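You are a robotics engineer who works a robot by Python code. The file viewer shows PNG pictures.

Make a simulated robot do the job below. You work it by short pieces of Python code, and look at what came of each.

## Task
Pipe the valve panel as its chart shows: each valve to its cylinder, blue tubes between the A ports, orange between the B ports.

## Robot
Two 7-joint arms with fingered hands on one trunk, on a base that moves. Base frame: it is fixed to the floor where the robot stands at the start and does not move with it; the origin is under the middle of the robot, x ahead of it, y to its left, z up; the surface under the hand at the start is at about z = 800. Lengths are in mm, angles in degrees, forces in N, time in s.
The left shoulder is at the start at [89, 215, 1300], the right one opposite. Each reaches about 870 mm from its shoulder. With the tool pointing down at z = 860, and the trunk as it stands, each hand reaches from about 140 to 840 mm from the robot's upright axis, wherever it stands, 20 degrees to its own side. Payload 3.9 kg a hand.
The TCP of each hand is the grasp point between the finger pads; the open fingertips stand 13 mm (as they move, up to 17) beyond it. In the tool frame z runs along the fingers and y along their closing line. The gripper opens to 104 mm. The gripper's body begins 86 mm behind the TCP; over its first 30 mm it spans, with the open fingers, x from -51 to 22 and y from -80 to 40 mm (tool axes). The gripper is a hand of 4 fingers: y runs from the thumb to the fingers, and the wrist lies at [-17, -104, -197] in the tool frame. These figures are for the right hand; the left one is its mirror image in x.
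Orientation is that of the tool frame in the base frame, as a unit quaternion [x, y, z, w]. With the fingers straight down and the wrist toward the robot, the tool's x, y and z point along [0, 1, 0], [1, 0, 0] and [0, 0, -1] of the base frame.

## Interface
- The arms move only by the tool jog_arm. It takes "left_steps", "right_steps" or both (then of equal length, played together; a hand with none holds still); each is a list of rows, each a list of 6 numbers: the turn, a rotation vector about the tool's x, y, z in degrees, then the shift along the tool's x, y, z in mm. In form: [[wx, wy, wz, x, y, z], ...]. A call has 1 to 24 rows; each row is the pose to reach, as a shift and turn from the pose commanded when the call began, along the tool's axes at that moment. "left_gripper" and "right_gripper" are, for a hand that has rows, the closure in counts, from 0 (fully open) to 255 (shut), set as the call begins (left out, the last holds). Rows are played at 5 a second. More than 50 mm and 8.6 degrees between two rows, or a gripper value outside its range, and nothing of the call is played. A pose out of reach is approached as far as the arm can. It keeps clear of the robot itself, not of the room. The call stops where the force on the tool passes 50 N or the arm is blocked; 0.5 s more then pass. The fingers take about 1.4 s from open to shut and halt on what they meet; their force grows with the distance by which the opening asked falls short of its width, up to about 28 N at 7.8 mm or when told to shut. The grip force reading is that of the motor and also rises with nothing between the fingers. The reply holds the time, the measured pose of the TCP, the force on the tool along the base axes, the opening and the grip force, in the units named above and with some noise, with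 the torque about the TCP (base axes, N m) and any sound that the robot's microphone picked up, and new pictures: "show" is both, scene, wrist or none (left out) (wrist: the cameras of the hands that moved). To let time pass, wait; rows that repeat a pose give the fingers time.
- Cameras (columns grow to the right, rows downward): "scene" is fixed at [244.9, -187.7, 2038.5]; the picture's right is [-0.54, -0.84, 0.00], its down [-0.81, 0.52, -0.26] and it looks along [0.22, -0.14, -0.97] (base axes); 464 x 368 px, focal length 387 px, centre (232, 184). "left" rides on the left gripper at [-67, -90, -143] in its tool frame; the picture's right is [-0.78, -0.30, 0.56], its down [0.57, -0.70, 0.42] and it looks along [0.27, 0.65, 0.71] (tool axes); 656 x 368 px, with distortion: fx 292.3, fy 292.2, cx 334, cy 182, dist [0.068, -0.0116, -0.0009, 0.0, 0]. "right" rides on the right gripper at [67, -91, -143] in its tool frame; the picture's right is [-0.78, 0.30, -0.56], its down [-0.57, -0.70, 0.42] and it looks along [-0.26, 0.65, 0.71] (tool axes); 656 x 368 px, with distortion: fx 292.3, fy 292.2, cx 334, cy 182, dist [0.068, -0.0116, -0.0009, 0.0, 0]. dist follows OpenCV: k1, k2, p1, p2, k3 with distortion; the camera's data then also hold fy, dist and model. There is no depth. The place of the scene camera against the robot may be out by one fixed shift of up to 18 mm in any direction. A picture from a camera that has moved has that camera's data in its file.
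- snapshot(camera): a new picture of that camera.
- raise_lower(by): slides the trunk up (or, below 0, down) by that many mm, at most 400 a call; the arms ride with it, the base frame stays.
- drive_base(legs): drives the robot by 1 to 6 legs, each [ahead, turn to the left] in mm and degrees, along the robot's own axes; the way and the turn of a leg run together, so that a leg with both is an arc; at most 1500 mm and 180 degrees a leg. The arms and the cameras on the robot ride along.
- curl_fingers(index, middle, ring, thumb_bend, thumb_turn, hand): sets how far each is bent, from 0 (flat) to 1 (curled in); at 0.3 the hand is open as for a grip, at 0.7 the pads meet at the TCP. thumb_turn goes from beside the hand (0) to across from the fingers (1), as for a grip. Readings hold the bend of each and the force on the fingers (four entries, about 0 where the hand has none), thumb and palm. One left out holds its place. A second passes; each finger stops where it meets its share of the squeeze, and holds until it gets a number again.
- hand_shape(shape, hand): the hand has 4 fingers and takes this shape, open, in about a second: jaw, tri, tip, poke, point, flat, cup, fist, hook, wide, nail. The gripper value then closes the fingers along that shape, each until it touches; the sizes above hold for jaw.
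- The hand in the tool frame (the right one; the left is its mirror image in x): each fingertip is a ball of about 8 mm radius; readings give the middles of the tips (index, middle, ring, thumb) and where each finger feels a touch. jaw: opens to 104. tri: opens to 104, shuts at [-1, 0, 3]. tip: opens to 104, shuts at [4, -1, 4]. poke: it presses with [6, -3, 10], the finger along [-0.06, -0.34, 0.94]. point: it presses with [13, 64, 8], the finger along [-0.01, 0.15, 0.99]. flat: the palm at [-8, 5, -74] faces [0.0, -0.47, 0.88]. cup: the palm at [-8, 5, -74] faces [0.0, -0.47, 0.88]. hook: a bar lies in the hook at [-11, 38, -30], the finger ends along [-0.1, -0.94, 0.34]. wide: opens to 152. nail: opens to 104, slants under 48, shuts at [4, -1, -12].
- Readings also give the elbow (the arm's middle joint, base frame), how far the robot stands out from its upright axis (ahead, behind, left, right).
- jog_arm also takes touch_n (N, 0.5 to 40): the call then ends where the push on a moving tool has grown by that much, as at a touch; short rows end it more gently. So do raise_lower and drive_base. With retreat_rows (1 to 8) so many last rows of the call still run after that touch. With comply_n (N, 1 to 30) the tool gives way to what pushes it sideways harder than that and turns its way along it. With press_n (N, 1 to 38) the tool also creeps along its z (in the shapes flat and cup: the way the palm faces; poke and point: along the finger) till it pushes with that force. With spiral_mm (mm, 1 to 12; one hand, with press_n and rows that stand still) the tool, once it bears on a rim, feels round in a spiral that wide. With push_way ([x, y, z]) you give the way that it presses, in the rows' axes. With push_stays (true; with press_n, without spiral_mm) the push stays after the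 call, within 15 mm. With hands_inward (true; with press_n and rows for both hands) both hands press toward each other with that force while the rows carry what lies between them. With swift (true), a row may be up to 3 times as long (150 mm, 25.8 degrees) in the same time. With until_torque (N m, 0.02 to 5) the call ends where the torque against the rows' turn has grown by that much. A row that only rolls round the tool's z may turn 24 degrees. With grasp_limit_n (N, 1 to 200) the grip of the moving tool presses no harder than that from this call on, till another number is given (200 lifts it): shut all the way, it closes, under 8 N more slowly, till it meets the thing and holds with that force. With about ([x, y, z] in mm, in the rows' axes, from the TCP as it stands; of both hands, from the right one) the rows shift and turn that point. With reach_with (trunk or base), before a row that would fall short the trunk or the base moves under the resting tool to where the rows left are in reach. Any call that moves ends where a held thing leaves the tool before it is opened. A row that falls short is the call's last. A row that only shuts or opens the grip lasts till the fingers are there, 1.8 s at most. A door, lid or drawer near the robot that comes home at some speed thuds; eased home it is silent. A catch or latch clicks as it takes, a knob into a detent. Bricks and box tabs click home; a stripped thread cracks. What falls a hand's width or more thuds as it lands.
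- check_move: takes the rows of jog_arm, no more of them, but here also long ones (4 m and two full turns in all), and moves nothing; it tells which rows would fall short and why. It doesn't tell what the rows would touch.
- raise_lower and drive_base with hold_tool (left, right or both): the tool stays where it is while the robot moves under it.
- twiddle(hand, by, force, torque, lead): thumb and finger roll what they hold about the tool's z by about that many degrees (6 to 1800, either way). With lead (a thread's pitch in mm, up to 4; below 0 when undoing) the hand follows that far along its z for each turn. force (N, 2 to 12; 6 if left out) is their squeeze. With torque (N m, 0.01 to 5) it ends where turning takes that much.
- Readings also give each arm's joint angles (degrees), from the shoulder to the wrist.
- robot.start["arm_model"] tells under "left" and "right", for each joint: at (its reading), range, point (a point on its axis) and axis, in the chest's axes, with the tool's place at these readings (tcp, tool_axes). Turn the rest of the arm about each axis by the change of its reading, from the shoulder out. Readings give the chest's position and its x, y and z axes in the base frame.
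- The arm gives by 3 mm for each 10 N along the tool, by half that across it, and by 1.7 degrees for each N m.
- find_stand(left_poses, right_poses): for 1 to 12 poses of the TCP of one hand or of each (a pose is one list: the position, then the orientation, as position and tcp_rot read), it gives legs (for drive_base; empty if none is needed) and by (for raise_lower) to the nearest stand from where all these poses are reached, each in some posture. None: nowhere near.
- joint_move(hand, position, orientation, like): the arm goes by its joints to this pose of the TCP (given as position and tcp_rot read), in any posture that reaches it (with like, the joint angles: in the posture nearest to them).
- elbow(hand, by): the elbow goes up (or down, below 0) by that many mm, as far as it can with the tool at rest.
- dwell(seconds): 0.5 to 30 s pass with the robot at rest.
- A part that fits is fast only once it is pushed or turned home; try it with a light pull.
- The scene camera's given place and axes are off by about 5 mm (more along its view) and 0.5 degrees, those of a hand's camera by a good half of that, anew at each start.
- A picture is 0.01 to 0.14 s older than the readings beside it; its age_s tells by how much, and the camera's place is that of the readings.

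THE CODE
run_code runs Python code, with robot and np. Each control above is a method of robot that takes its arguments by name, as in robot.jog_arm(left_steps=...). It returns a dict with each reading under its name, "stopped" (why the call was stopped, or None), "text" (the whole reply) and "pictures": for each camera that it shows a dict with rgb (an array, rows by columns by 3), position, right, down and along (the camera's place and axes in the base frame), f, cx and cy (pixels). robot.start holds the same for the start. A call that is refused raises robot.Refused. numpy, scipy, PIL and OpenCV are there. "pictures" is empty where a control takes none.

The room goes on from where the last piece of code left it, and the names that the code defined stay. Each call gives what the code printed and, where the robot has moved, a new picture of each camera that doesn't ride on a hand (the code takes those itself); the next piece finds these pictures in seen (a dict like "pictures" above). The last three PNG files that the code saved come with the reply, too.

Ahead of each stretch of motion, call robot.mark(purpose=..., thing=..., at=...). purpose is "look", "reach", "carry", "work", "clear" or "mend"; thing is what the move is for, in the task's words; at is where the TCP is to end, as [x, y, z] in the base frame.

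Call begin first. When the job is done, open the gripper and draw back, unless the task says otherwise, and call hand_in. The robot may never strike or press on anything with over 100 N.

Request:
begin()

```text
The code runs in /workdir/runs/start0.
t: 0.0
left_position: [592.1, -101.5, 1361.6]
left_tcp_rot: [0.707, 0.707, 0.0, 0.0]
left_ft_force: [-0.1, -0.9, 0.5]
left_wrist_torque: [0.01, 0.03, 0.0]
left_gripper_width: 103.6
left_grip_force: 0.1
left_shape: jaw
left_bend: [0.3, 0.3, 0.3, 0.3, 0.98]
left_finger forces: [0.0, 0.1, 0.0, 0.0, 0.0, 0.1]
left_fingertips: [[-11.2, 58.9, 3.2], [10.5, 59.6, 4.0], [35.2, 59.7, -0.2], [0.8, -59.6, 0.7]]
left_joint angles: [113.1, 27.1, -59.1, 56.3, -108.1, 95.0, -129.0]
left_elbow: [345.9, 201.2, 1428.8]
right_position: [384.9, -467.7, 1350.4]
right_tcp_rot: [0.707, 0.707, 0.0, 0.0]
right_ft_force: [0.3, -0.4, 0.5]
right_wrist_torque: [0.0, 0.02, -0.02]
right_gripper_width: 103.5
right_grip_force: 0.1
right_shape: jaw
right_bend: [0.3, 0.3, 0.3, 0.3, 0.98]
right_finger forces: [0.1, 0.1, 0.0, 0.0, 0.1, 0.0]
right_fingertips: [[12.2, 58.6, 3.5], [-11.0, 60.0, 3.9], [-35.5, 59.1, 0.2], [-0.3, -59.6, 1.7]]
right_joint angles: [1.6, 81.2, 55.2, 116.6, 91.9, -110.6, 20.9]
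right_elbow: [90.6, -512.9, 1252.8]
trunk travel left (down, up): [-725.0, 215.0]
robot x, y, heading: [0.1, -2.1, -0.0]
stands out: [669.0, 235.0, 288.0, 577.0]
chest position: [0.4, -0.5, 1271.0]
chest axes: [[1.0, 0.0, -0.0002], [0.0, 1.0, 0.0002], [0.0002, -0.0002, 1.0]]
at 0 s; pictures: scene
```

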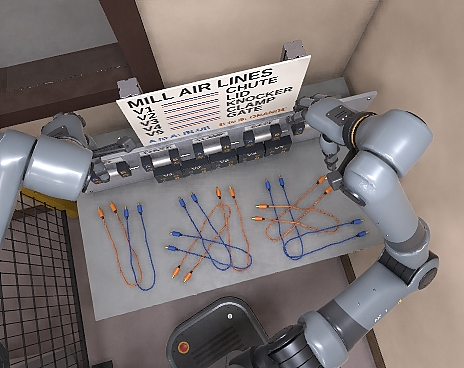

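```python
import numpy as np, cv2, json
from PIL import Image
print(robot.start.keys())
for k,v in robot.start.items():
    if k not in ('pictures','text'): print(k, v)
P={}
for c in ['scene','left','right']:
    r=robot.snapshot(camera=c)
    p=r['pictures'][c]; P[c]=p
    print(c,{k:v for k,v in p.items() if k!='rgb'})
    im=Image.fromarray(p['rgb']); s=3 if c=='scene' else 2
    im.resize((im.width*s,im.height*s),Image.LANCZOS).save(f'{c}.png')
```

```text
dict_keys(['stopped', 'text', 't', 'left_position', 'left_tcp_rot', 'left_ft_force', 'left_wrist_torque', 'left_gripper_width', 'left_grip_force', 'left_shape', 'left_bend', 'left_finger forces', 'left_fingertips', 'left_joint angles', 'left_elbow', 'right_position', 'right_tcp_rot', 'right_ft_force', 'right_wrist_torque', 'right_gripper_width', 'right_grip_force', 'right_shape', 'right_bend', 'right_finger forces', 'right_fingertips', 'right_joint angles', 'right_elbow', 'trunk travel left (down, up)', 'robot x, y, heading', 'stands out', 'chest position', 'chest axes', 'pictures', 'arm_model'])
stopped None
t 0.0
left_position [592.1, -101.5, 1361.6]
left_tcp_rot [0.707, 0.707, 0.0, 0.0]
left_ft_force [-0.1, -0.9, 0.5]
left_wrist_torque [0.01, 0.03, 0.0]
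left_gripper_width 103.6
left_grip_force 0.1
left_shape jaw
left_bend [0.3, 0.3, 0.3, 0.3, 0.98]
left_finger forces [0.0, 0.1, 0.0, 0.0, 0.0, 0.1]
left_fingertips [[-11.2, 58.9, 3.2], [10.5, 59.6, 4.0], [35.2, 59.7, -0.2], [0.8, -59.6, 0.7]]
left_joint angles [113.1, 27.1, -59.1, 56.3, -108.1, 95.0, -129.0]
left_elbow [345.9, 201.2, 1428.8]
right_position [384.9, -467.7, 1350.4]
right_tcp_rot [0.707, 0.707, 0.0, 0.0]
right_ft_force [0.3, -0.4, 0.5]
right_wrist_torque [0.0, 0.02, -0.02]
right_gripper_width 103.5
right_grip_force 0.1
right_shape jaw
right_bend [0.3, 0.3, 0.3, 0.3, 0.98]
right_finger forces [0.1, 0.1, 0.0, 0.0, 0.1, 0.0]
right_fingertips [[12.2, 58.6, 3.5], [-11.0, 60.0, 3.9], [-35.5, 59.1, 0.2], [-0.3, -59.6, 1.7]]
right_joint angles [1.6, 81.2, 55.2, 116.6, 91.9, -110.6, 20.9]
right_elbow [90.6, -512.9, 1252.8]
trunk travel left (down, up) [-725.0, 215.0]
robot x, y, heading [0.1, -2.1, -0.0]
stands out [669.0, 235.0, 288.0, 577.0]
chest position [0.4, -0.5, 1271.0]
chest axes [[1.0, 0.0, -0.0002], [0.0, 1.0, 0.0002], [0.0002, -0.0002, 1.0]]
arm_model {'left': {'at': [113.12, 27.12, -59.09, 56.29, -108.13, 95.02, -128.97], 'range': [[-66.0, 170.0], [-23.0, 147.0], [-147.0, 147.0], [2.0, 144.0], [-164.0, 164.0], [-115.0, 115.0], [-172.0, 172.0]], 'point': [[69.8, 153.8, 0.1], [88.7, 214.8, 27.4], [167.2, 219.2, 63.9], [348.6, 200.7, 156.7], [421.1, 133.5, 211.7], [486.7, -84.6, 286.6], [519.8, -84.6, 242.7]], 'axis': [[0.0001, -0.9554, -0.2953], [-0.3928, -0.2716, 0.8786], [-0.9058, -0.0506, -0.4206], [0.4186, -0.2607, -0.87], [-0.4481, 0.7739, -0.4475], [0.6204, 0.6296, 0.4676], [-0.6019, 0.0001, 0.7985]], 'slides': [False, False, False, False, False, False, False], 'tcp': [591.2, -101.4, 90.1], 'tool_axes': [[-0.0007, 1.0, -0.0006], [1.0, 0.0007, 0.0002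], [0.0002, -0.0006, -1.0]]}, 'right': {'at': [1.57, 81.18, 55.2, 116.57, 91.9, -110.6, 20.85], 'range': [[-66.0, 170.0], [-23.0, 147.0], [-147.0, 147.0], [2.0, 144.0], [-164.0, 164.0], [-115.0, 115.0], [-172.0, 172.0]], 'point': [[69.8, -153.3, 0.1], [70.3, -222.8, 0.1], [71.4, -308.5, -13.1], [90.2, -512.2, -19.5], [151.0, -503.7, 75.5], [281.3, -484.0, 275.8], [314.4, -484.0, 231.9]], 'axis': [[-0.0001, -0.9553, 0.2957], [-0.9996, -0.0081, -0.0264], [0.0121, -0.9881, -0.1531], [-0.835, -0.0942, 0.5422], [0.4867, 0.3335, 0.8074], [0.2844, -0.9344, 0.2145], [0.602, 0.0, -0.7985]], 'slides': [False, False, False, False, False, False, False], 'tcp': [385.7, -467.2, 79.3], 'tool_axes': [[-0.0002, 1.0, -0.0002], [1.0, 0.0002, 0.0002], [0.0002, -0.0002, -1.0]]}}
scene {'position': array([ 244.9, -187.7, 2038.5]), 'right': array([-0.5383, -0.8428,  0.    ]), 'down': array([-0.8142,  0.5201, -0.2581]), 'along': array([ 0.2175, -0.1389, -0.9661]), 'f': 387.1, 'cx': 232.0, 'cy': 184.0, 'age_s': 0.064}
left {'position': array([ 500.3, -168.3, 1504.2]), 'right': array([-0.2966, -0.7759, -0.5568]), 'down': array([-0.7024,  0.5722, -0.4234]), 'along': array([ 0.6471,  0.2655, -0.7147]), 'f': 292.3, 'cx': 334.0, 'cy': 182.0, 'fy': 292.2, 'dist': array([ 0.068 , -0.0116, -0.0009,  0.    ,  0.    ]), 'model': 'radial', 'age_s': 0.031}
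right {'position': array([ 295.5, -400. , 1492.1]), 'right': array([ 0.2961, -0.7763,  0.5565]), 'down': array([-0.7013, -0.5723, -0.4252]), 'along': array([ 0.6485, -0.2643, -0.7139]), 'f': 292.3, 'cx': 334.0, 'cy': 182.0, 'fy': 292.2, 'dist': array([ 0.068 , -0.0116, -0.0009,  0.    ,  0.    ]), 'model': 'radial', 'age_s': 0.036}
at 0 s; pictures: scene.png, left.png, right.png
```

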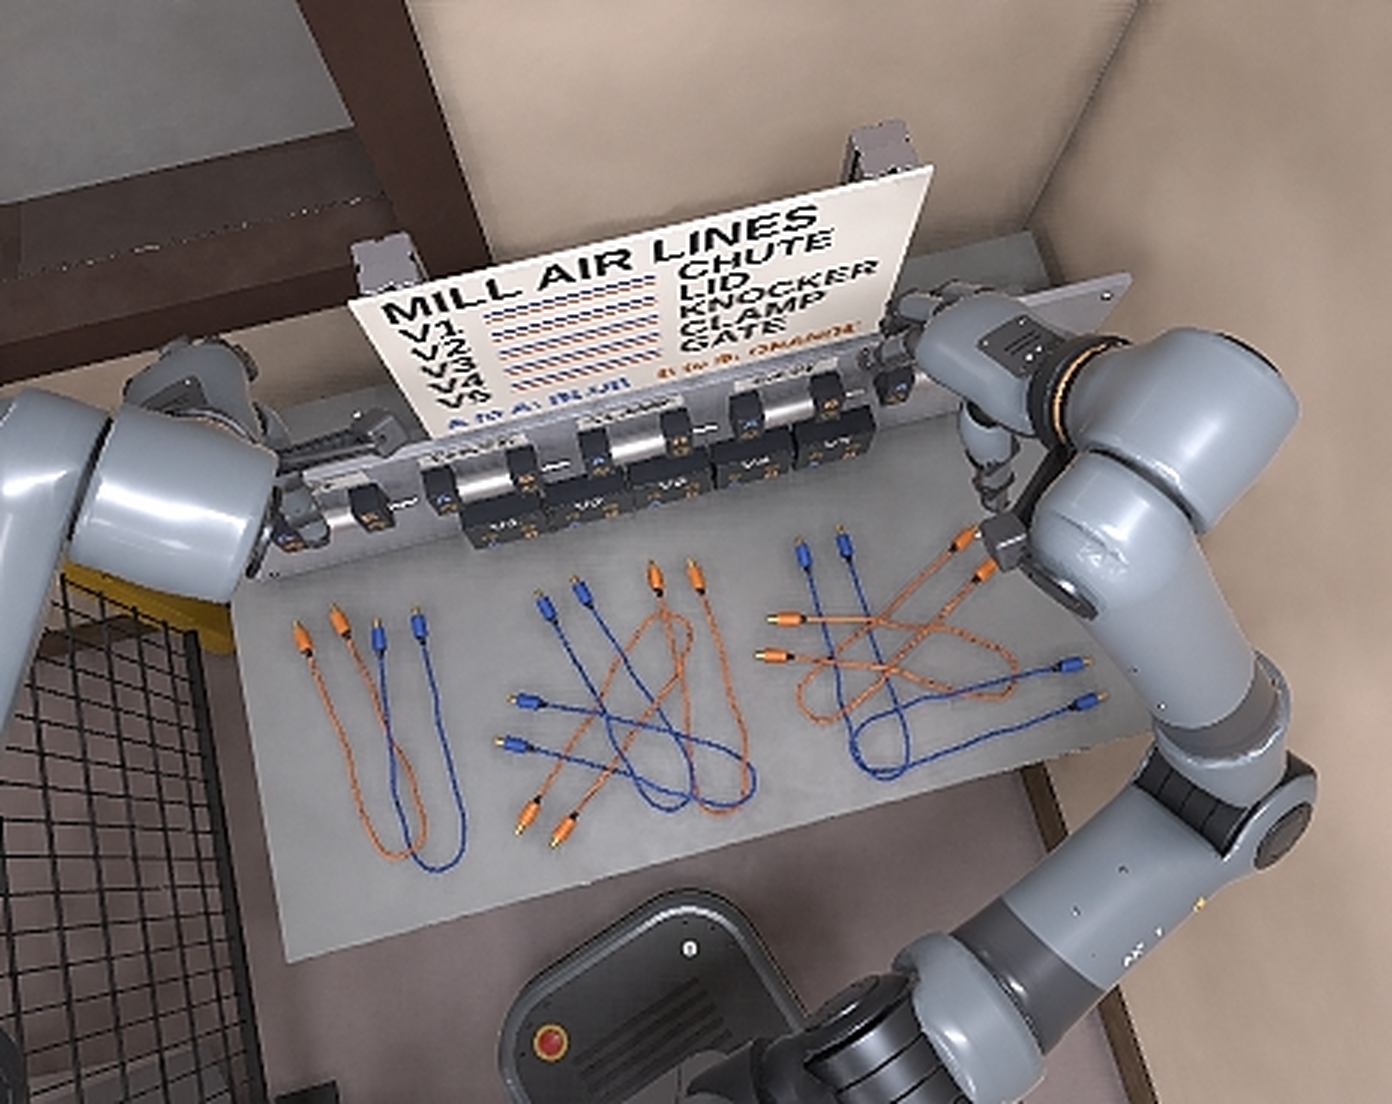

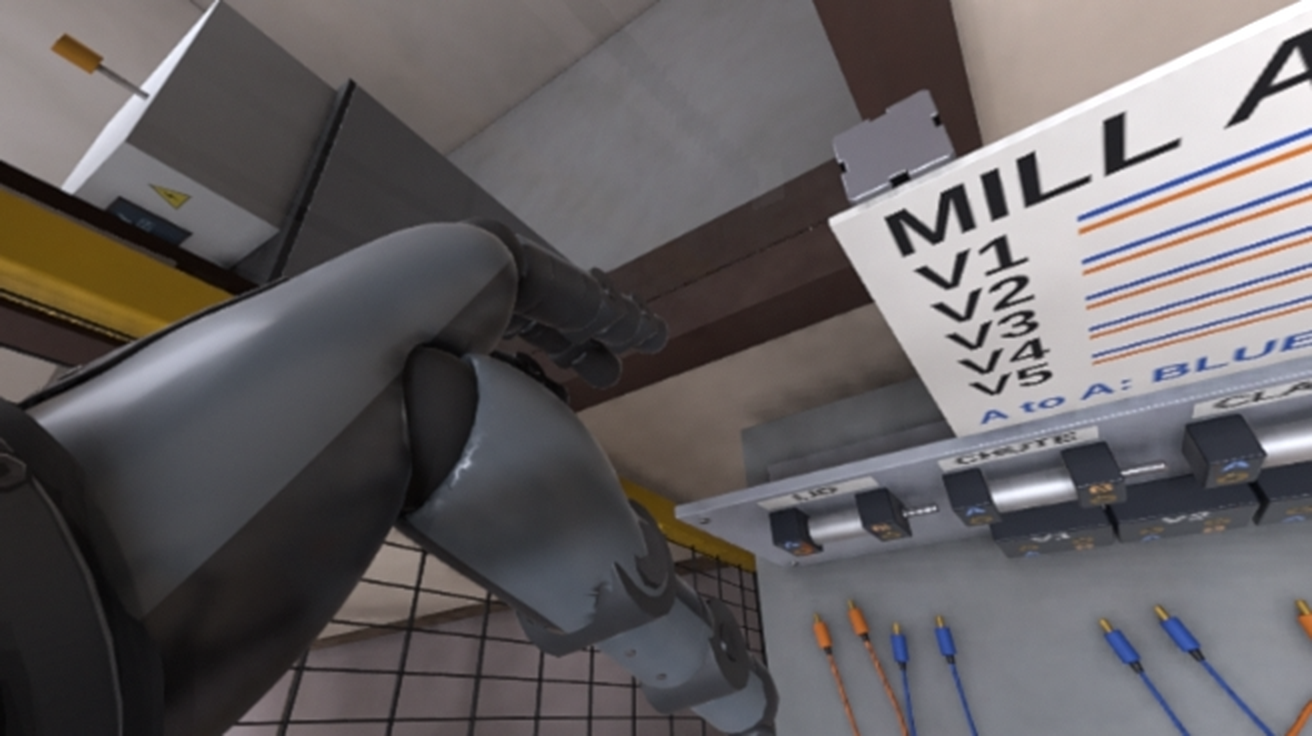

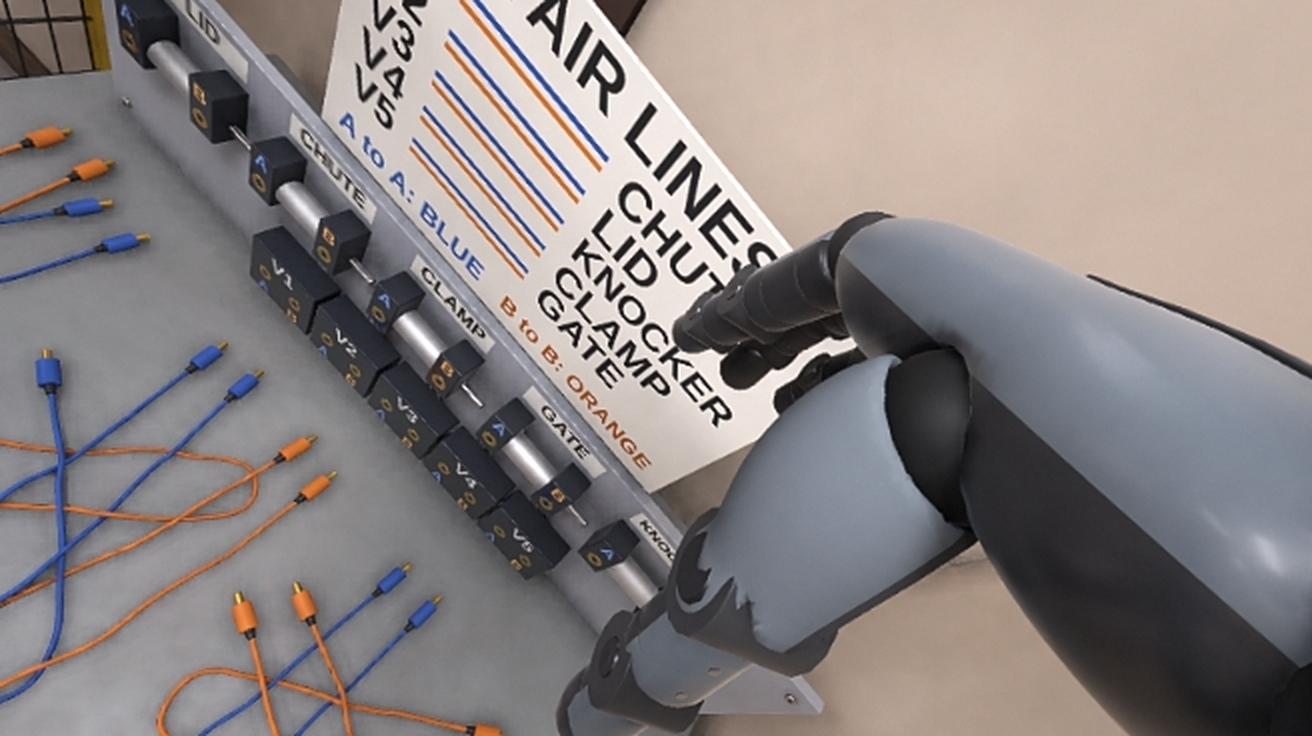

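```python
from scipy.spatial.transform import Rotation as Rot
def ray(p,u,v):
    if 'dist' in p:
        K=np.array([[p['f'],0,p['cx']],[0,p.get('fy',p['f']),p['cy']],[0,0,1]])
        x,y=cv2.undistortPoints(np.array([[[u,v]]],float),K,np.array(p['dist'],float))[0,0]
    else:
        x=(u-p['cx'])/p['f']; y=(v-p['cy'])/p['f']
    d=np.array(p['along'])+x*np.array(p['right'])+y*np.array(p['down'])
    return np.array(p['position'],float), d/np.linalg.norm(d)
def proj(p,X):
    X=np.atleast_2d(np.array(X,float))-np.array(p['position'])
    c=np.stack([X@np.array(p['right']),X@np.array(p['down']),X@np.array(p['along'])],1)
    x=c[:,0]/c[:,2]; y=c[:,1]/c[:,2]
    if 'dist' in p:
        k1,k2,p1,p2,k3=p['dist']; r2=x*x+y*y; f=1+k1*r2+k2*r2*r2+k3*r2**3
        x,y=x*f+2*p1*x*y+p2*(r2+2*x*x), y*f+p1*(r2+2*y*y)+2*p2*x*y
    return np.stack([p['cx']+p['f']*x,p['cy']+p.get('fy',p['f'])*y],1).squeeze()
def onz(p,u,v,z):
    o,d=ray(p,u,v); return o+d*(z-o[2])/d[2]
def tri(obs):
    A=np.zeros((3,3));b=np.zeros(3);R=[]
    for p,u,v in obs:
        o,d=ray(p,u,v);M=np.eye(3)-np.outer(d,d);A+=M;b+=M@o;R.append((o,M))
    X=np.linalg.solve(A,b)
    return X,[round(float(np.linalg.norm(M@(X-o))),1) for o,M in R]
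def crop(p,x0,y0,x1,y1,s,name,grid=10,pts=None):
    im=p['rgb'][y0:y1,x0:x1]
    im=cv2.resize(im,None,fx=s,fy=s,interpolation=cv2.INTER_CUBIC).copy()
    if grid:
        for x in range((x0//grid+1)*grid,x1,grid):
            X=int((x-x0+.5)*s); cv2.line(im,(X,0),(X,8),(255,255,0),1)
            if x%(2*grid)==0: cv2.putText(im,str(x),(X-12,22),0,.42,(255,255,0),1)
        for y in range((y0//grid+1)*grid,y1,grid):
            Y=int((y-y0+.5)*s); cv2.line(im,(0,Y),(8,Y),(255,255,0),1)
            if y%(2*grid)==0: cv2.putText(im,str(y),(10,Y+4),0,.42,(255,255,0),1)
    if pts is not None:
        for q in np.atleast_2d(pts):
            if np.all(np.isfinite(q)) and abs(q).max()<5000:
                cv2.drawMarker(im,(int(round((q[0]-x0+.5)*s-.5)),int(round((q[1]-y0+.5)*s-.5))),(0,255,0),cv2.MARKER_CROSS,9,1)
    Image.fromarray(im).save(name)
    return im
def avg(c,n=6):
    L=[]
    for i in range(n):
        p=robot.snapshot(camera=c)['pictures'][c]; L.append(p)
    q=dict(L[-1]); q['rgb']=np.mean([l['rgb'].astype(float) for l in L],0).round().astype(np.uint8)
    for k in ['position','right','down','along']: q[k]=np.mean([l[k] for l in L],0)
    return q
P0={c:avg(c) for c in ['scene','left','right']}
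crop(P0['scene'],70,90,380,330,5,'a.png')
crop(P0['right'],40,0,240,190,6,'b.png')
crop(P0['right'],150,140,350,330,6,'c.png')
print(robot.dwell.__doc__)
```

```text
None
at 0 s; pictures: a.png, b.png, c.png
```

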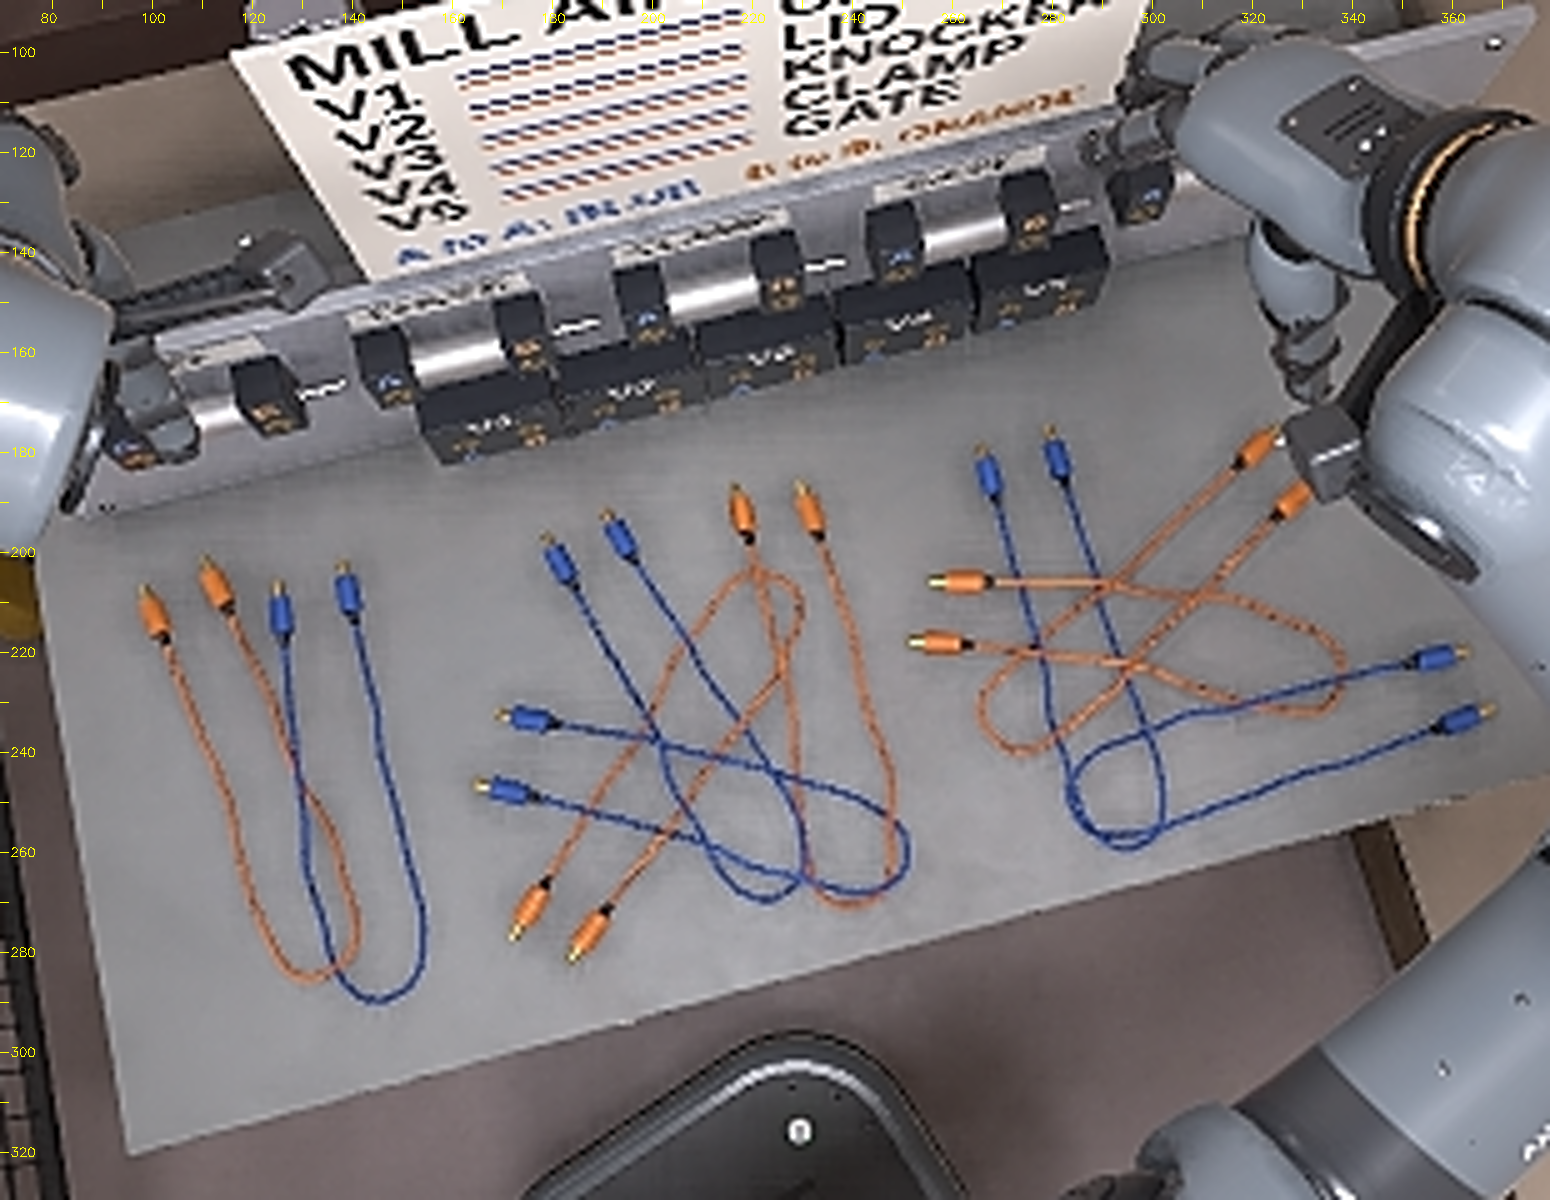

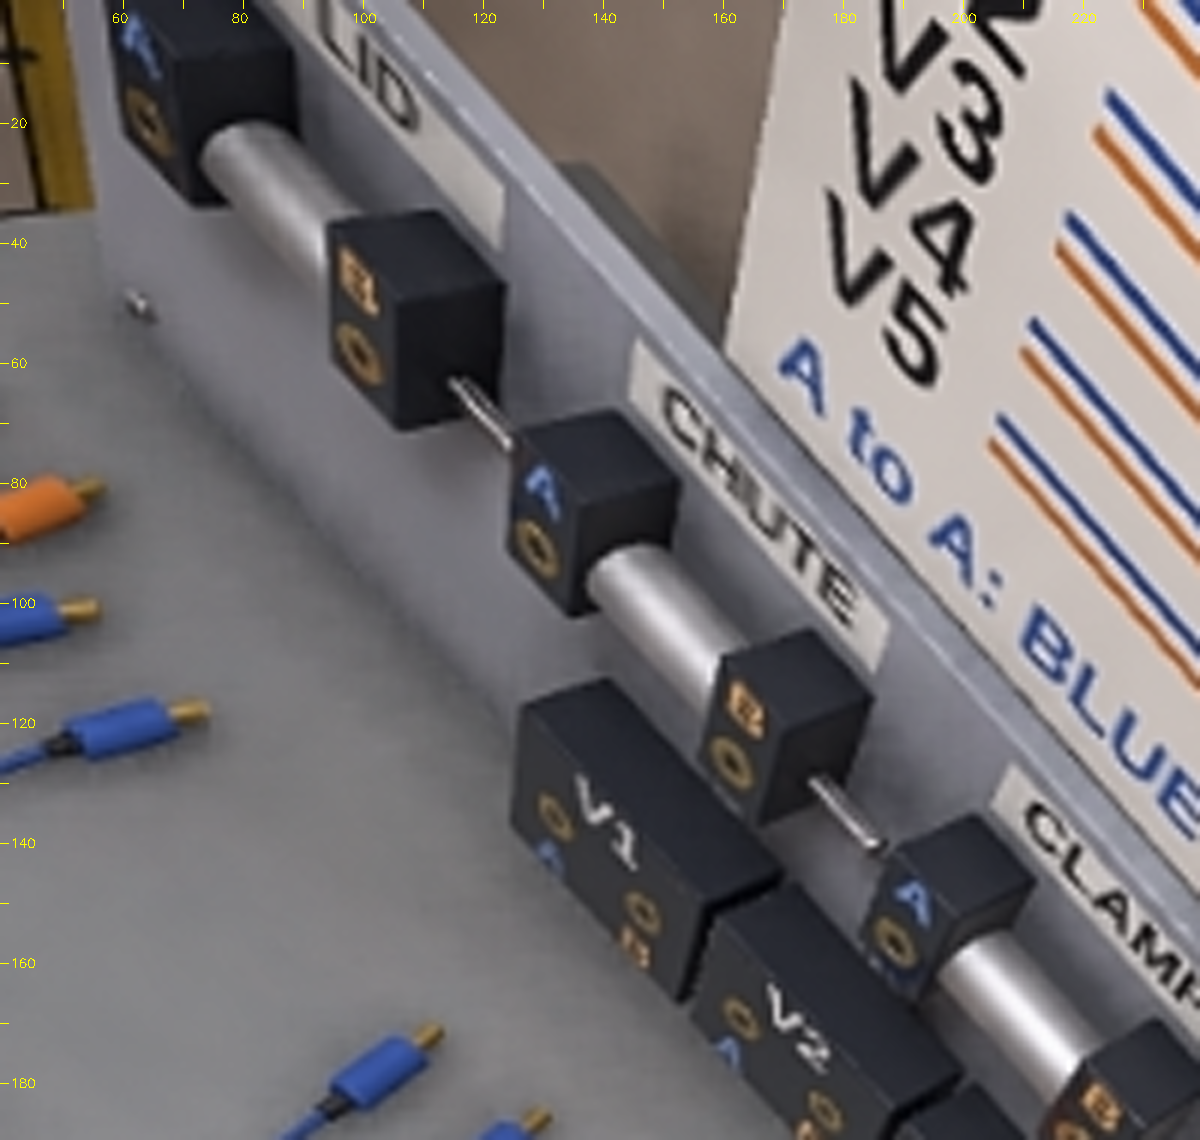

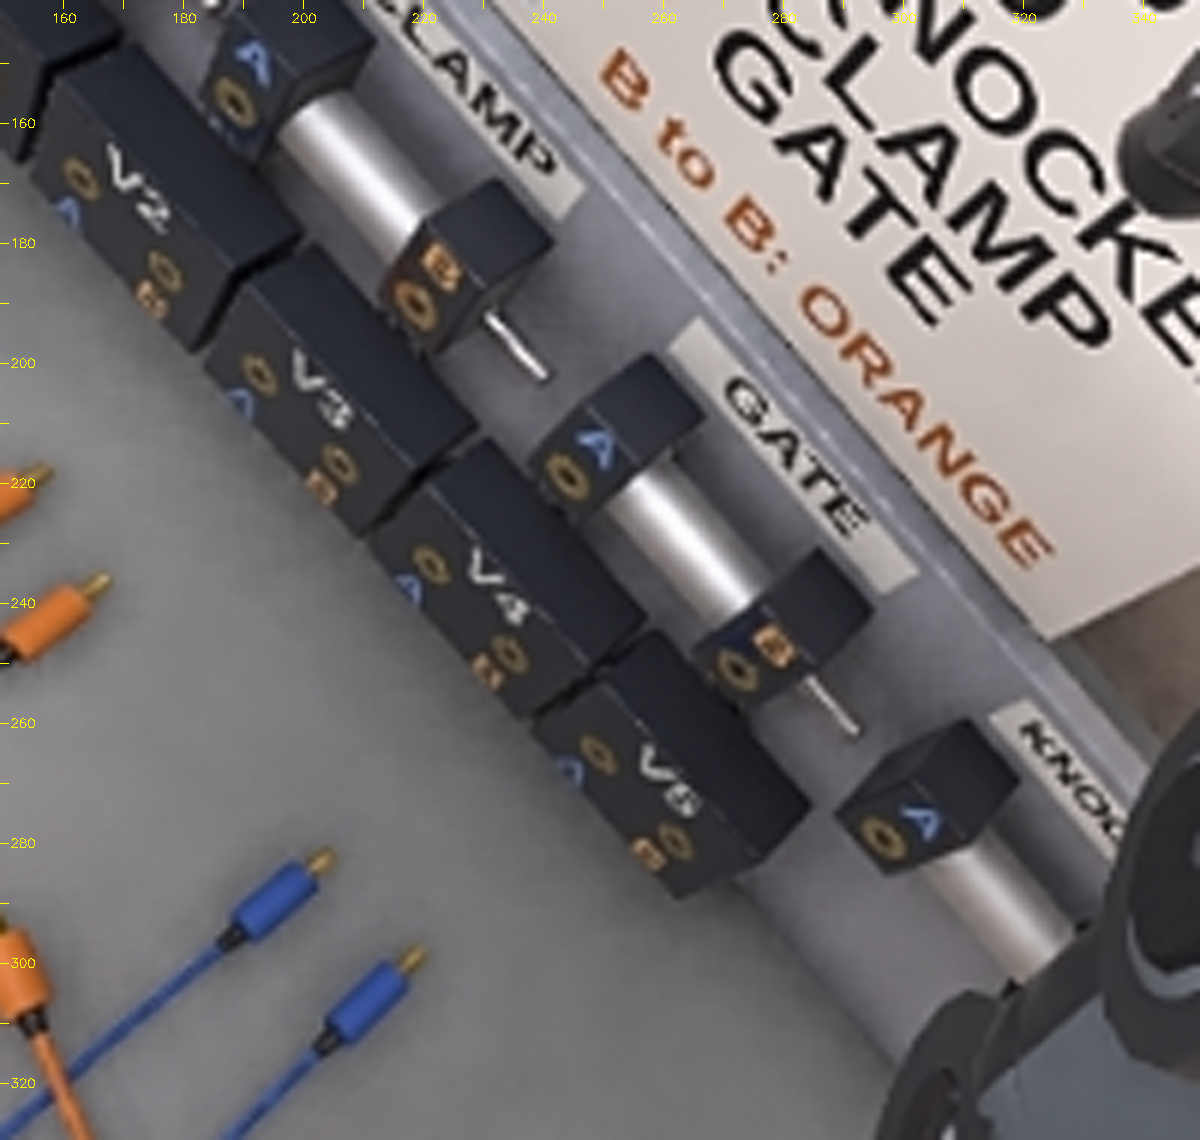

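```python
crop(P0['left'],370,200,656,368,5,'a.png')
crop(P0['right'],0,40,270,368,4,'b.png')
```

```text
at 0 s; pictures: a.png, b.png
```

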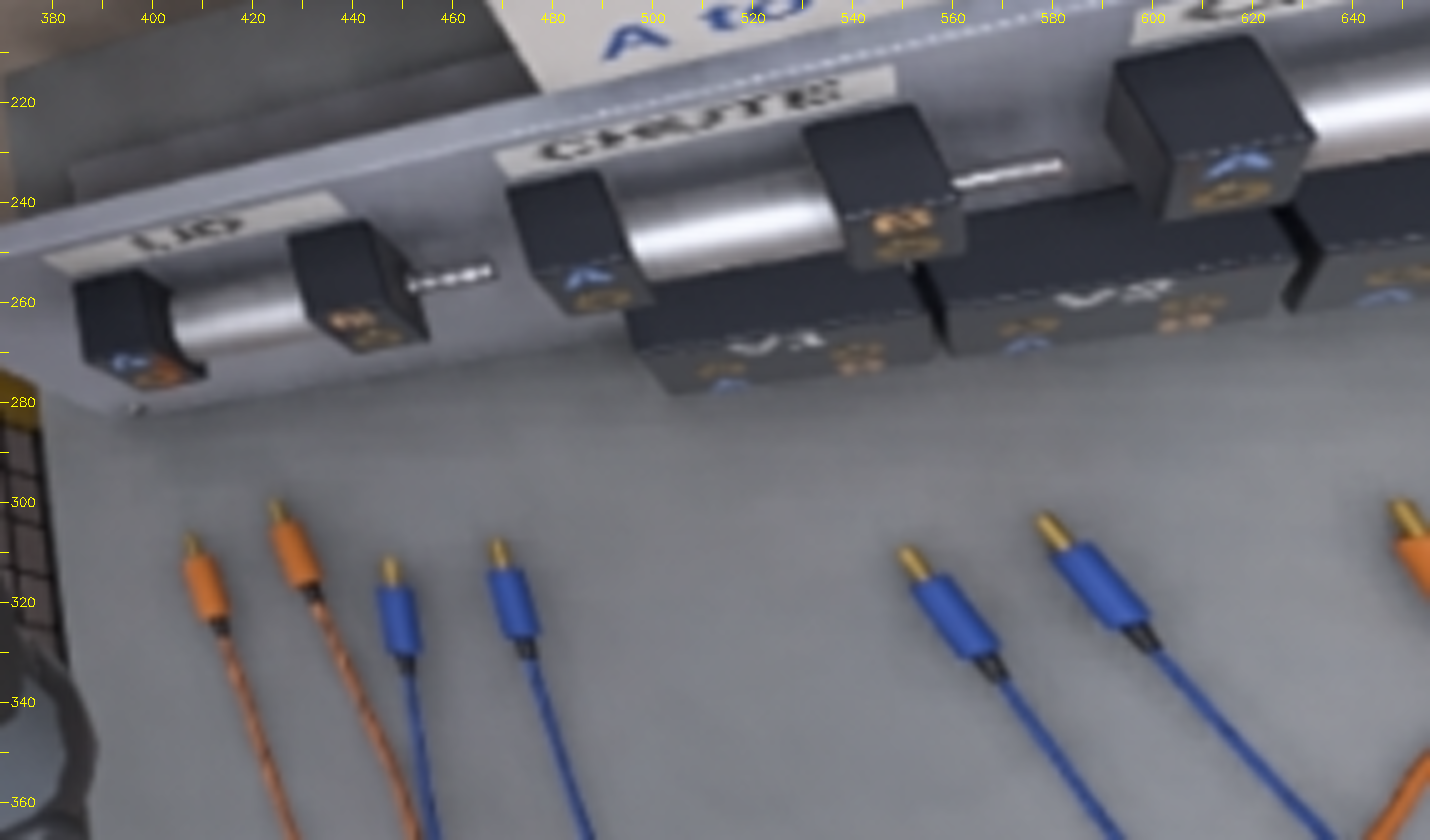

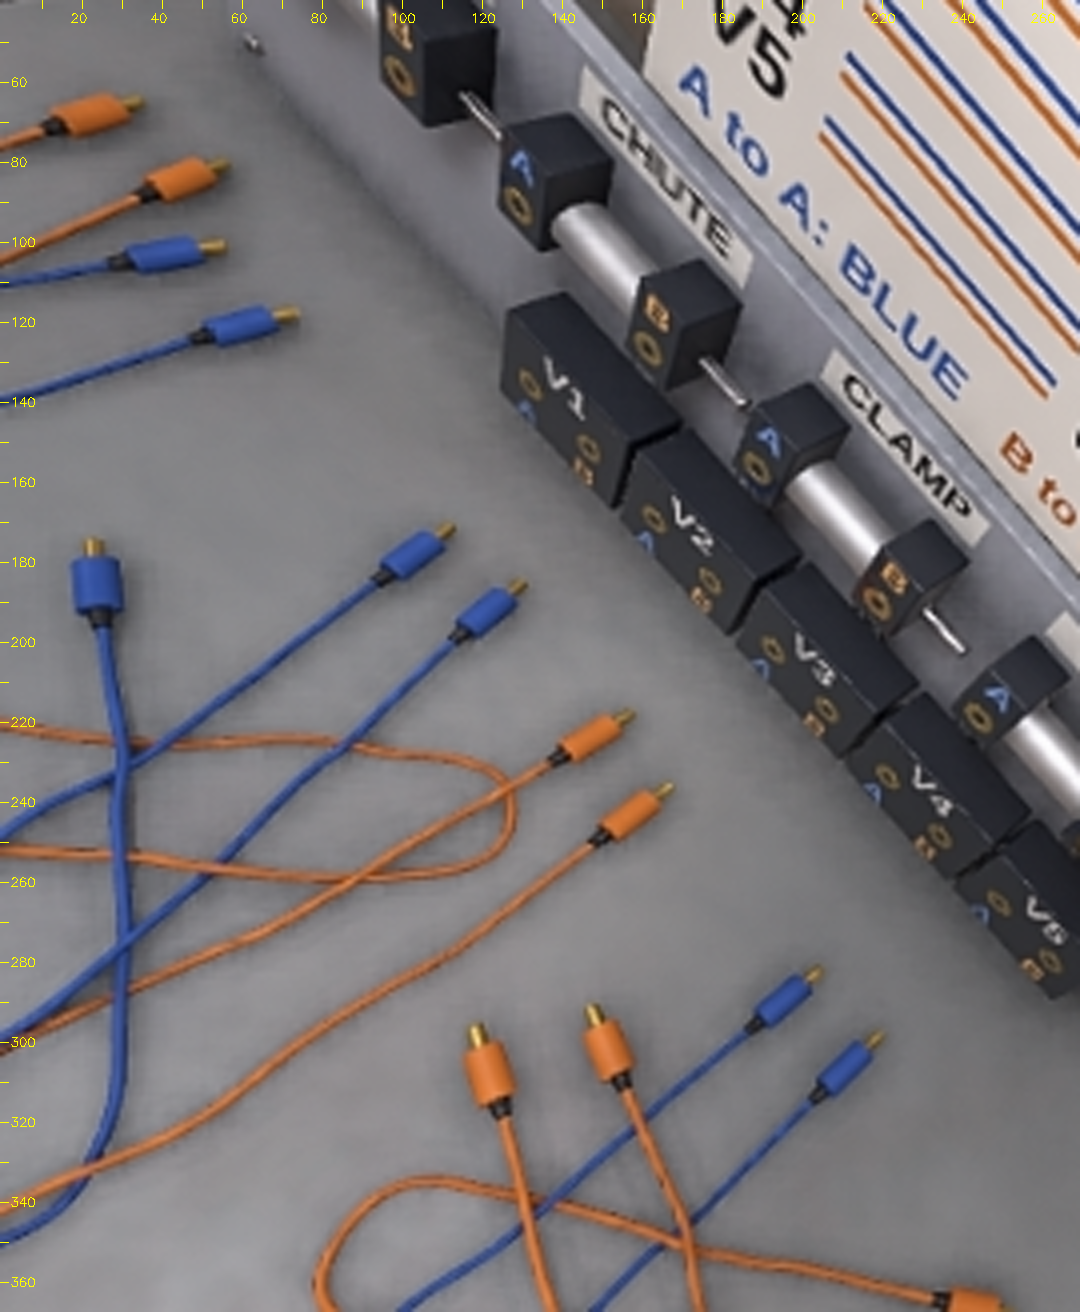

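```python
def uv(X,Y,x0,y0,s): return X/s+x0-.5, Y/s+y0-.5
Lc=lambda X,Y:(P0['left'],*uv(X,Y,370,200,5))
Rc=lambda X,Y:(P0['right'],*uv(X,Y,0,40,4))
Sc=lambda X,Y:(P0['scene'],*uv(X,Y,70,90,5))
Rb=lambda X,Y:(P0['right'],*uv(X,Y,40,0,6))
Rd=lambda X,Y:(P0['right'],*uv(X,Y,150,140,6))
tips={'O1a':[Lc(191,537),Rc(143,101),Sc(145,586)],'O1b':[Lc(277,501),Rc(229,164),Sc(206,557)],
'B1a':[Lc(391,559),Rc(225,245),Sc(279,582)],'B1b':[Lc(497,540),Rc(298,313),Sc(343,563)],
'B2a':[Lc(905,549),Rc(454,527),Sc(547,533)],'B2b':[Lc(1042,515),Rc(526,583),Sc(605,511)]}
np.set_printoptions(precision=1,suppress=True,linewidth=160)
for k,o in tips.items(): print(k,tri(o[:2]),tri(o))
po={'LIDA':[Lc(160,375),Rb(145,120)],'LIDB':[Lc(378,338),Rb(358,354)],'CHA':[Lc(605,298),Rb(537,549)],'CHB':[Lc(908,245),Rb(731,765)],'CLA':[Lc(1232,194),Rb(892,941)],
'V1A':[Lc(723,369),Rb(556,816)],'V1B':[Lc(857,351),Rb(642,912)],'V2A':[Lc(1030,328),Rb(741,1018)],'V2B':[Lc(1195,305),Rb(824,1110)],'V3A':[Lc(1400,274),Rd(259,373)]}
for k,o in po.items(): print(k,tri(o))
```

```text
O1a (array([690.1,  43.2, 804.5]), [2.1, 2.1]) (array([689.8,  41.8, 806.8]), [2.8, 1.6, 1.4])
O1b (array([686.2,   0. , 803.9]), [1.8, 1.8]) (array([686.3,  -0.6, 805. ]), [2.4, 1.4, 1.1])
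B1a (array([646.2, -31.9, 803.7]), [1.8, 1.8]) (array([646.2, -32.7, 805.1]), [2.3, 1.3, 1.0])
B1b (array([636.2, -73.8, 800.7]), [2.1, 2.1]) (array([636.4, -73.9, 801. ]), [2.4, 1.8, 0.7])
B2a (array([ 579.4, -195.6,  799.5]), [2.4, 2.4]) (array([ 580.2, -196.1,  801.1]), [3.5, 1.6, 2.4])
B2b (array([ 572.9, -237.8,  798.5]), [2.4, 2.4]) (array([ 573.9, -237.3,  798.2]), [3.0, 2.2, 1.9])
LIDA (array([694.4, -23.9, 977.4]), [0.2, 0.2])
LIDB (array([670.7, -98.4, 973.9]), [1.1, 1.1])
CHA (array([ 648.5, -165.9,  974.1]), [1.3, 1.3])
CHB (array([ 624.4, -242.2,  971.3]), [1.2, 1.2])
CLA (array([ 601.4, -308.4,  973.8]), [1.7, 1.7])
V1A (array([ 642.9, -183.6,  853.5]), [1.8, 1.8])
V1B (array([ 630.3, -223. ,  850.7]), [2.0, 2.0])
V2A (array([ 614.8, -269.2,  851.5]), [2.4, 2.4])
V2B (array([ 601.7, -309.3,  850.9]), [2.4, 2.4])
V3A (array([ 587.7, -355.4,  848.9]), [2.4, 2.4])
at 0 s; pictures: none, as the robot has not moved
```

```python
X=np.array([tri(po[k])[0] for k in ['LIDA','LIDB','CHA','CHB','CLA']])
d=np.linalg.svd(X[:,:2]-X[:,:2].mean(0))[2][0]; print(np.degrees(np.arctan2(-d[0],d[1])))
th=np.radians(-18.0)
def mkframe(th):
    global N_,L_,U_,RP
    N_=np.array([np.cos(th),np.sin(th),0]); L_=np.array([-np.sin(th),np.cos(th),0]); U_=np.array([0,0,1.]); RP=np.stack([N_,L_,U_],1)
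mkframe(th)
toP=lambda X: np.array(X,float)@RP
toB=lambda X: np.array(X,float)@RP.T
for k,o in po.items(): print(k,toP(tri(o)[0]))
def topview(p,z=803,n0=200,n1=760,l0=-620,l1=380,s=1.5,name='top.png',step=50):
    W=int((l1-l0)*s);H=int((n1-n0)*s)
    ll,nn=np.meshgrid(l1-(np.arange(W)+.5)/s,n1-(np.arange(H)+.5)/s)
    Xb=toB(np.stack([nn.ravel(),ll.ravel(),np.full(W*H,z)],1))
    q=proj(p,Xb).astype(np.float32)
    bad=((Xb-p['position'])@p['along'])<0.35*np.linalg.norm(Xb-p['position'],axis=1); q[bad]=-100
    im=cv2.remap(p['rgb'],q[:,0].reshape(H,W),q[:,1].reshape(H,W),cv2.INTER_CUBIC)
    for l in range((l0//step+1)*step,l1,step):
        x=int((l1-l)*s); cv2.line(im,(x,0),(x,10),(255,255,0),1); cv2.putText(im,str(l),(x-14,24),0,.42,(255,255,0),1)
    for n in range((n0//step+1)*step,n1,step):
        y=int((n1-n)*s); cv2.line(im,(0,y),(10,y),(255,255,0),1); cv2.putText(im,str(n),(12,y+4),0,.42,(255,255,0),1)
    if name: Image.fromarray(im).save(name)
    return im
topview(P0['scene'],name='a.png'); topview(P0['right'],name='b.png');
```

```text
161.95714201148726
LIDA [667.8 191.8 977.4]
LIDB [668.3 113.6 973.9]
CHA [668.   42.6 974.1]
CHB [668.7 -37.4 971.3]
CLA [ 667.3 -107.5  973.8]
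V1A [668.2  24.1 853.5]
V1B [668.3 -17.3 850.7]
V2A [667.9 -66.  851.5]
V2B [ 667.8 -108.2  850.9]
V3A [ 668.8 -156.4  848.9]
at 0 s; pictures: a.png, b.png
```

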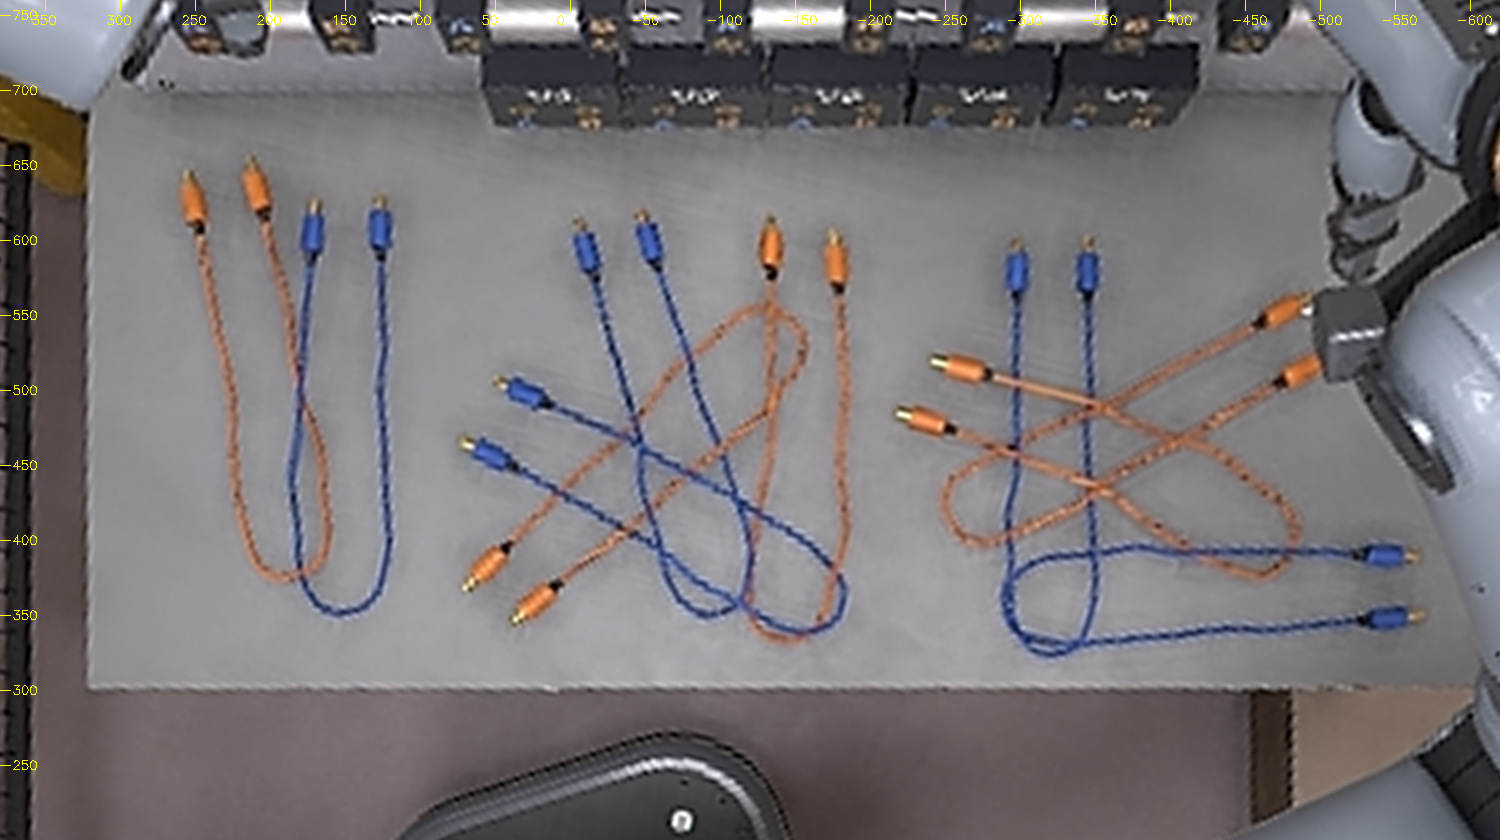

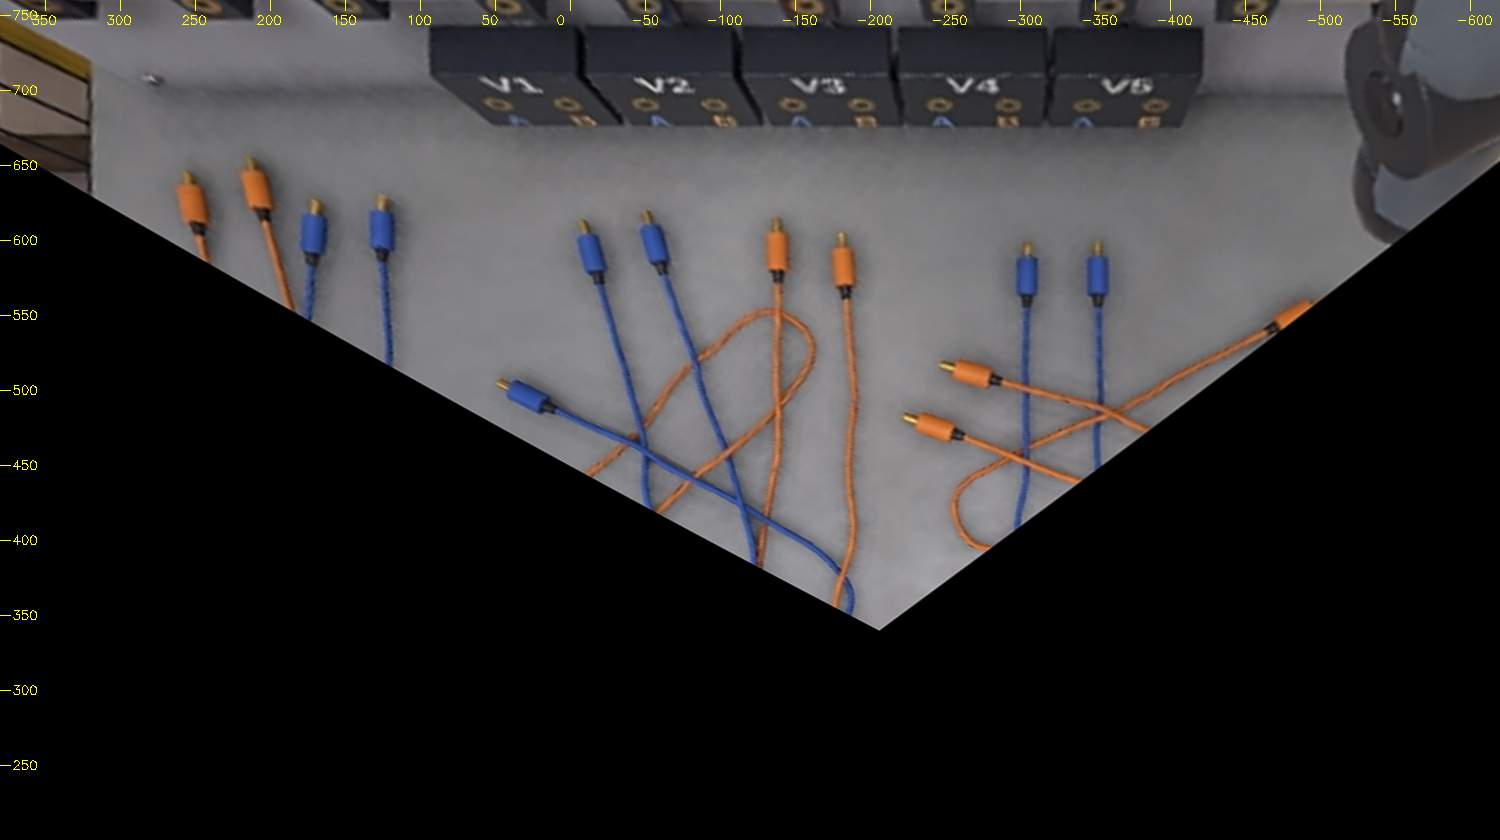

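```python
from scipy.optimize import least_squares
AM=robot.start['arm_model']
def rv(a,t):
    K=np.array([[0,-a[2],a[1]],[a[2],0,-a[0]],[-a[1],a[0],0]]); return np.eye(3)+np.sin(t)*K+(1-np.cos(t))*K@K
ARM={}
for h in AM:
    m=AM[h]; ax=np.array(m['axis']); ax/=np.linalg.norm(ax,axis=1)[:,None]
    u,_,vt=np.linalg.svd(np.array(m['tool_axes']).T)
    ARM[h]=dict(q0=np.array(m['at']),rng=np.array(m['range']),pt=np.array(m['point']),ax=ax,tcp=np.array(m['tcp']),R=u@vt)
def fk(h,q,full=False):
    m=ARM[h]; R=np.eye(3); t=np.zeros(3); pts=[];axs=[]
    for i in range(7):
        pts.append(R@m['pt'][i]+t); axs.append(R@m['ax'][i])
        Ri=rv(m['ax'][i],np.radians(q[i]-m['q0'][i])); t=t+R@(m['pt'][i]-Ri@m['pt'][i]); R=R@Ri
    if full: return R@m['tcp']+t,R@m['R'],np.array(pts),np.array(axs)
    return R@m['tcp']+t,R@m['R']
def ik(h,p,R,q,it=80,center=0.0):
    m=ARM[h]; q=np.array(q,float); lo,hi=m['rng'].T; mid=(lo+hi)/2; half=(hi-lo)/2
    for k in range(it):
        pp,RR,pts,axs=fk(h,q,True)
        e=np.r_[(p-pp)/300,Rot.from_matrix(R@RR.T).as_rotvec()]
        J=np.vstack([np.cross(axs,pp-pts).T/300,axs.T])
        Jp=J.T@np.linalg.inv(J@J.T+1e-3*np.eye(6))
        dq=Jp@e
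        if center and k<it-10:
            g=-center*((q-mid)/half)**3; dq=dq+(np.eye(7)-Jp@J)@g
        elif np.linalg.norm(e)<1e-4: break
        s=np.abs(dq).max(); 
        if s>.3: dq*=.3/s
        q=np.clip(q+np.degrees(dq),lo+1,hi-1)
    pp,RR=fk(h,q)
    return q,np.linalg.norm(p-pp)+3*np.degrees(Rot.from_matrix(R@RR.T).magnitude())
for h in ARM:
    pt=ARM[h]['pt']; print(h,np.linalg.norm(pt[3]-pt[1]),np.linalg.norm(pt[5]-pt[3]))
S=P0['scene']
for nm,(X,Y,z) in {'baseboard1':(1030,775,0),'baseboard2':(1130,1100,0),'baseboard top1':(1045,770,80),'baseboardtop2':(1155,1100,80),'table far right':(1031,233,800),'table front r':(1150,738,800),'base front':(690,888,250),'base front2':(690,888,350),'base left':(500,1050,300),'fence':(265,1100,0),'fence2':(195,635,0)}.items():
    print(nm,toP(onz(S,X/3,Y/3,z)))
print(toP(onz(S,1031/3,233/3,800)))
for q in [(1140,0),(1030,230)]:
    o,d=ray(S,q[0]/3,q[1]/3); print(toP(o),toP(d)*1000)
```

```text
left 290.6291623357849 342.55176251188664
right 290.74478499192384 352.86901252447774
baseboard1 [ 286.7 -698.1    0. ]
baseboard2 [-244.  -687.3    0. ]
baseboard top1 [ 288.3 -701.5   80. ]
baseboardtop2 [-232.7 -701.9   80. ]
table far right [ 891.5 -671.3  800. ]
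table front r [ 293.  -599.9  800. ]
base front [257.5 -84.9 250. ]
base front2 [259.3 -85.9 350. ]
base left [115.3 224.4 300. ]
fence [107.1 663.6   0. ]
fence2 [894.4 663.3   0. ]
[ 891.5 -671.3  800. ]
[ 290.9 -102.8 2038.5] [ 510.6 -469.9 -720. ]
[ 290.9 -102.8 2038.5] [ 405.6 -381.4 -830.7]
at 0 s; pictures: none, as the robot has not moved
```

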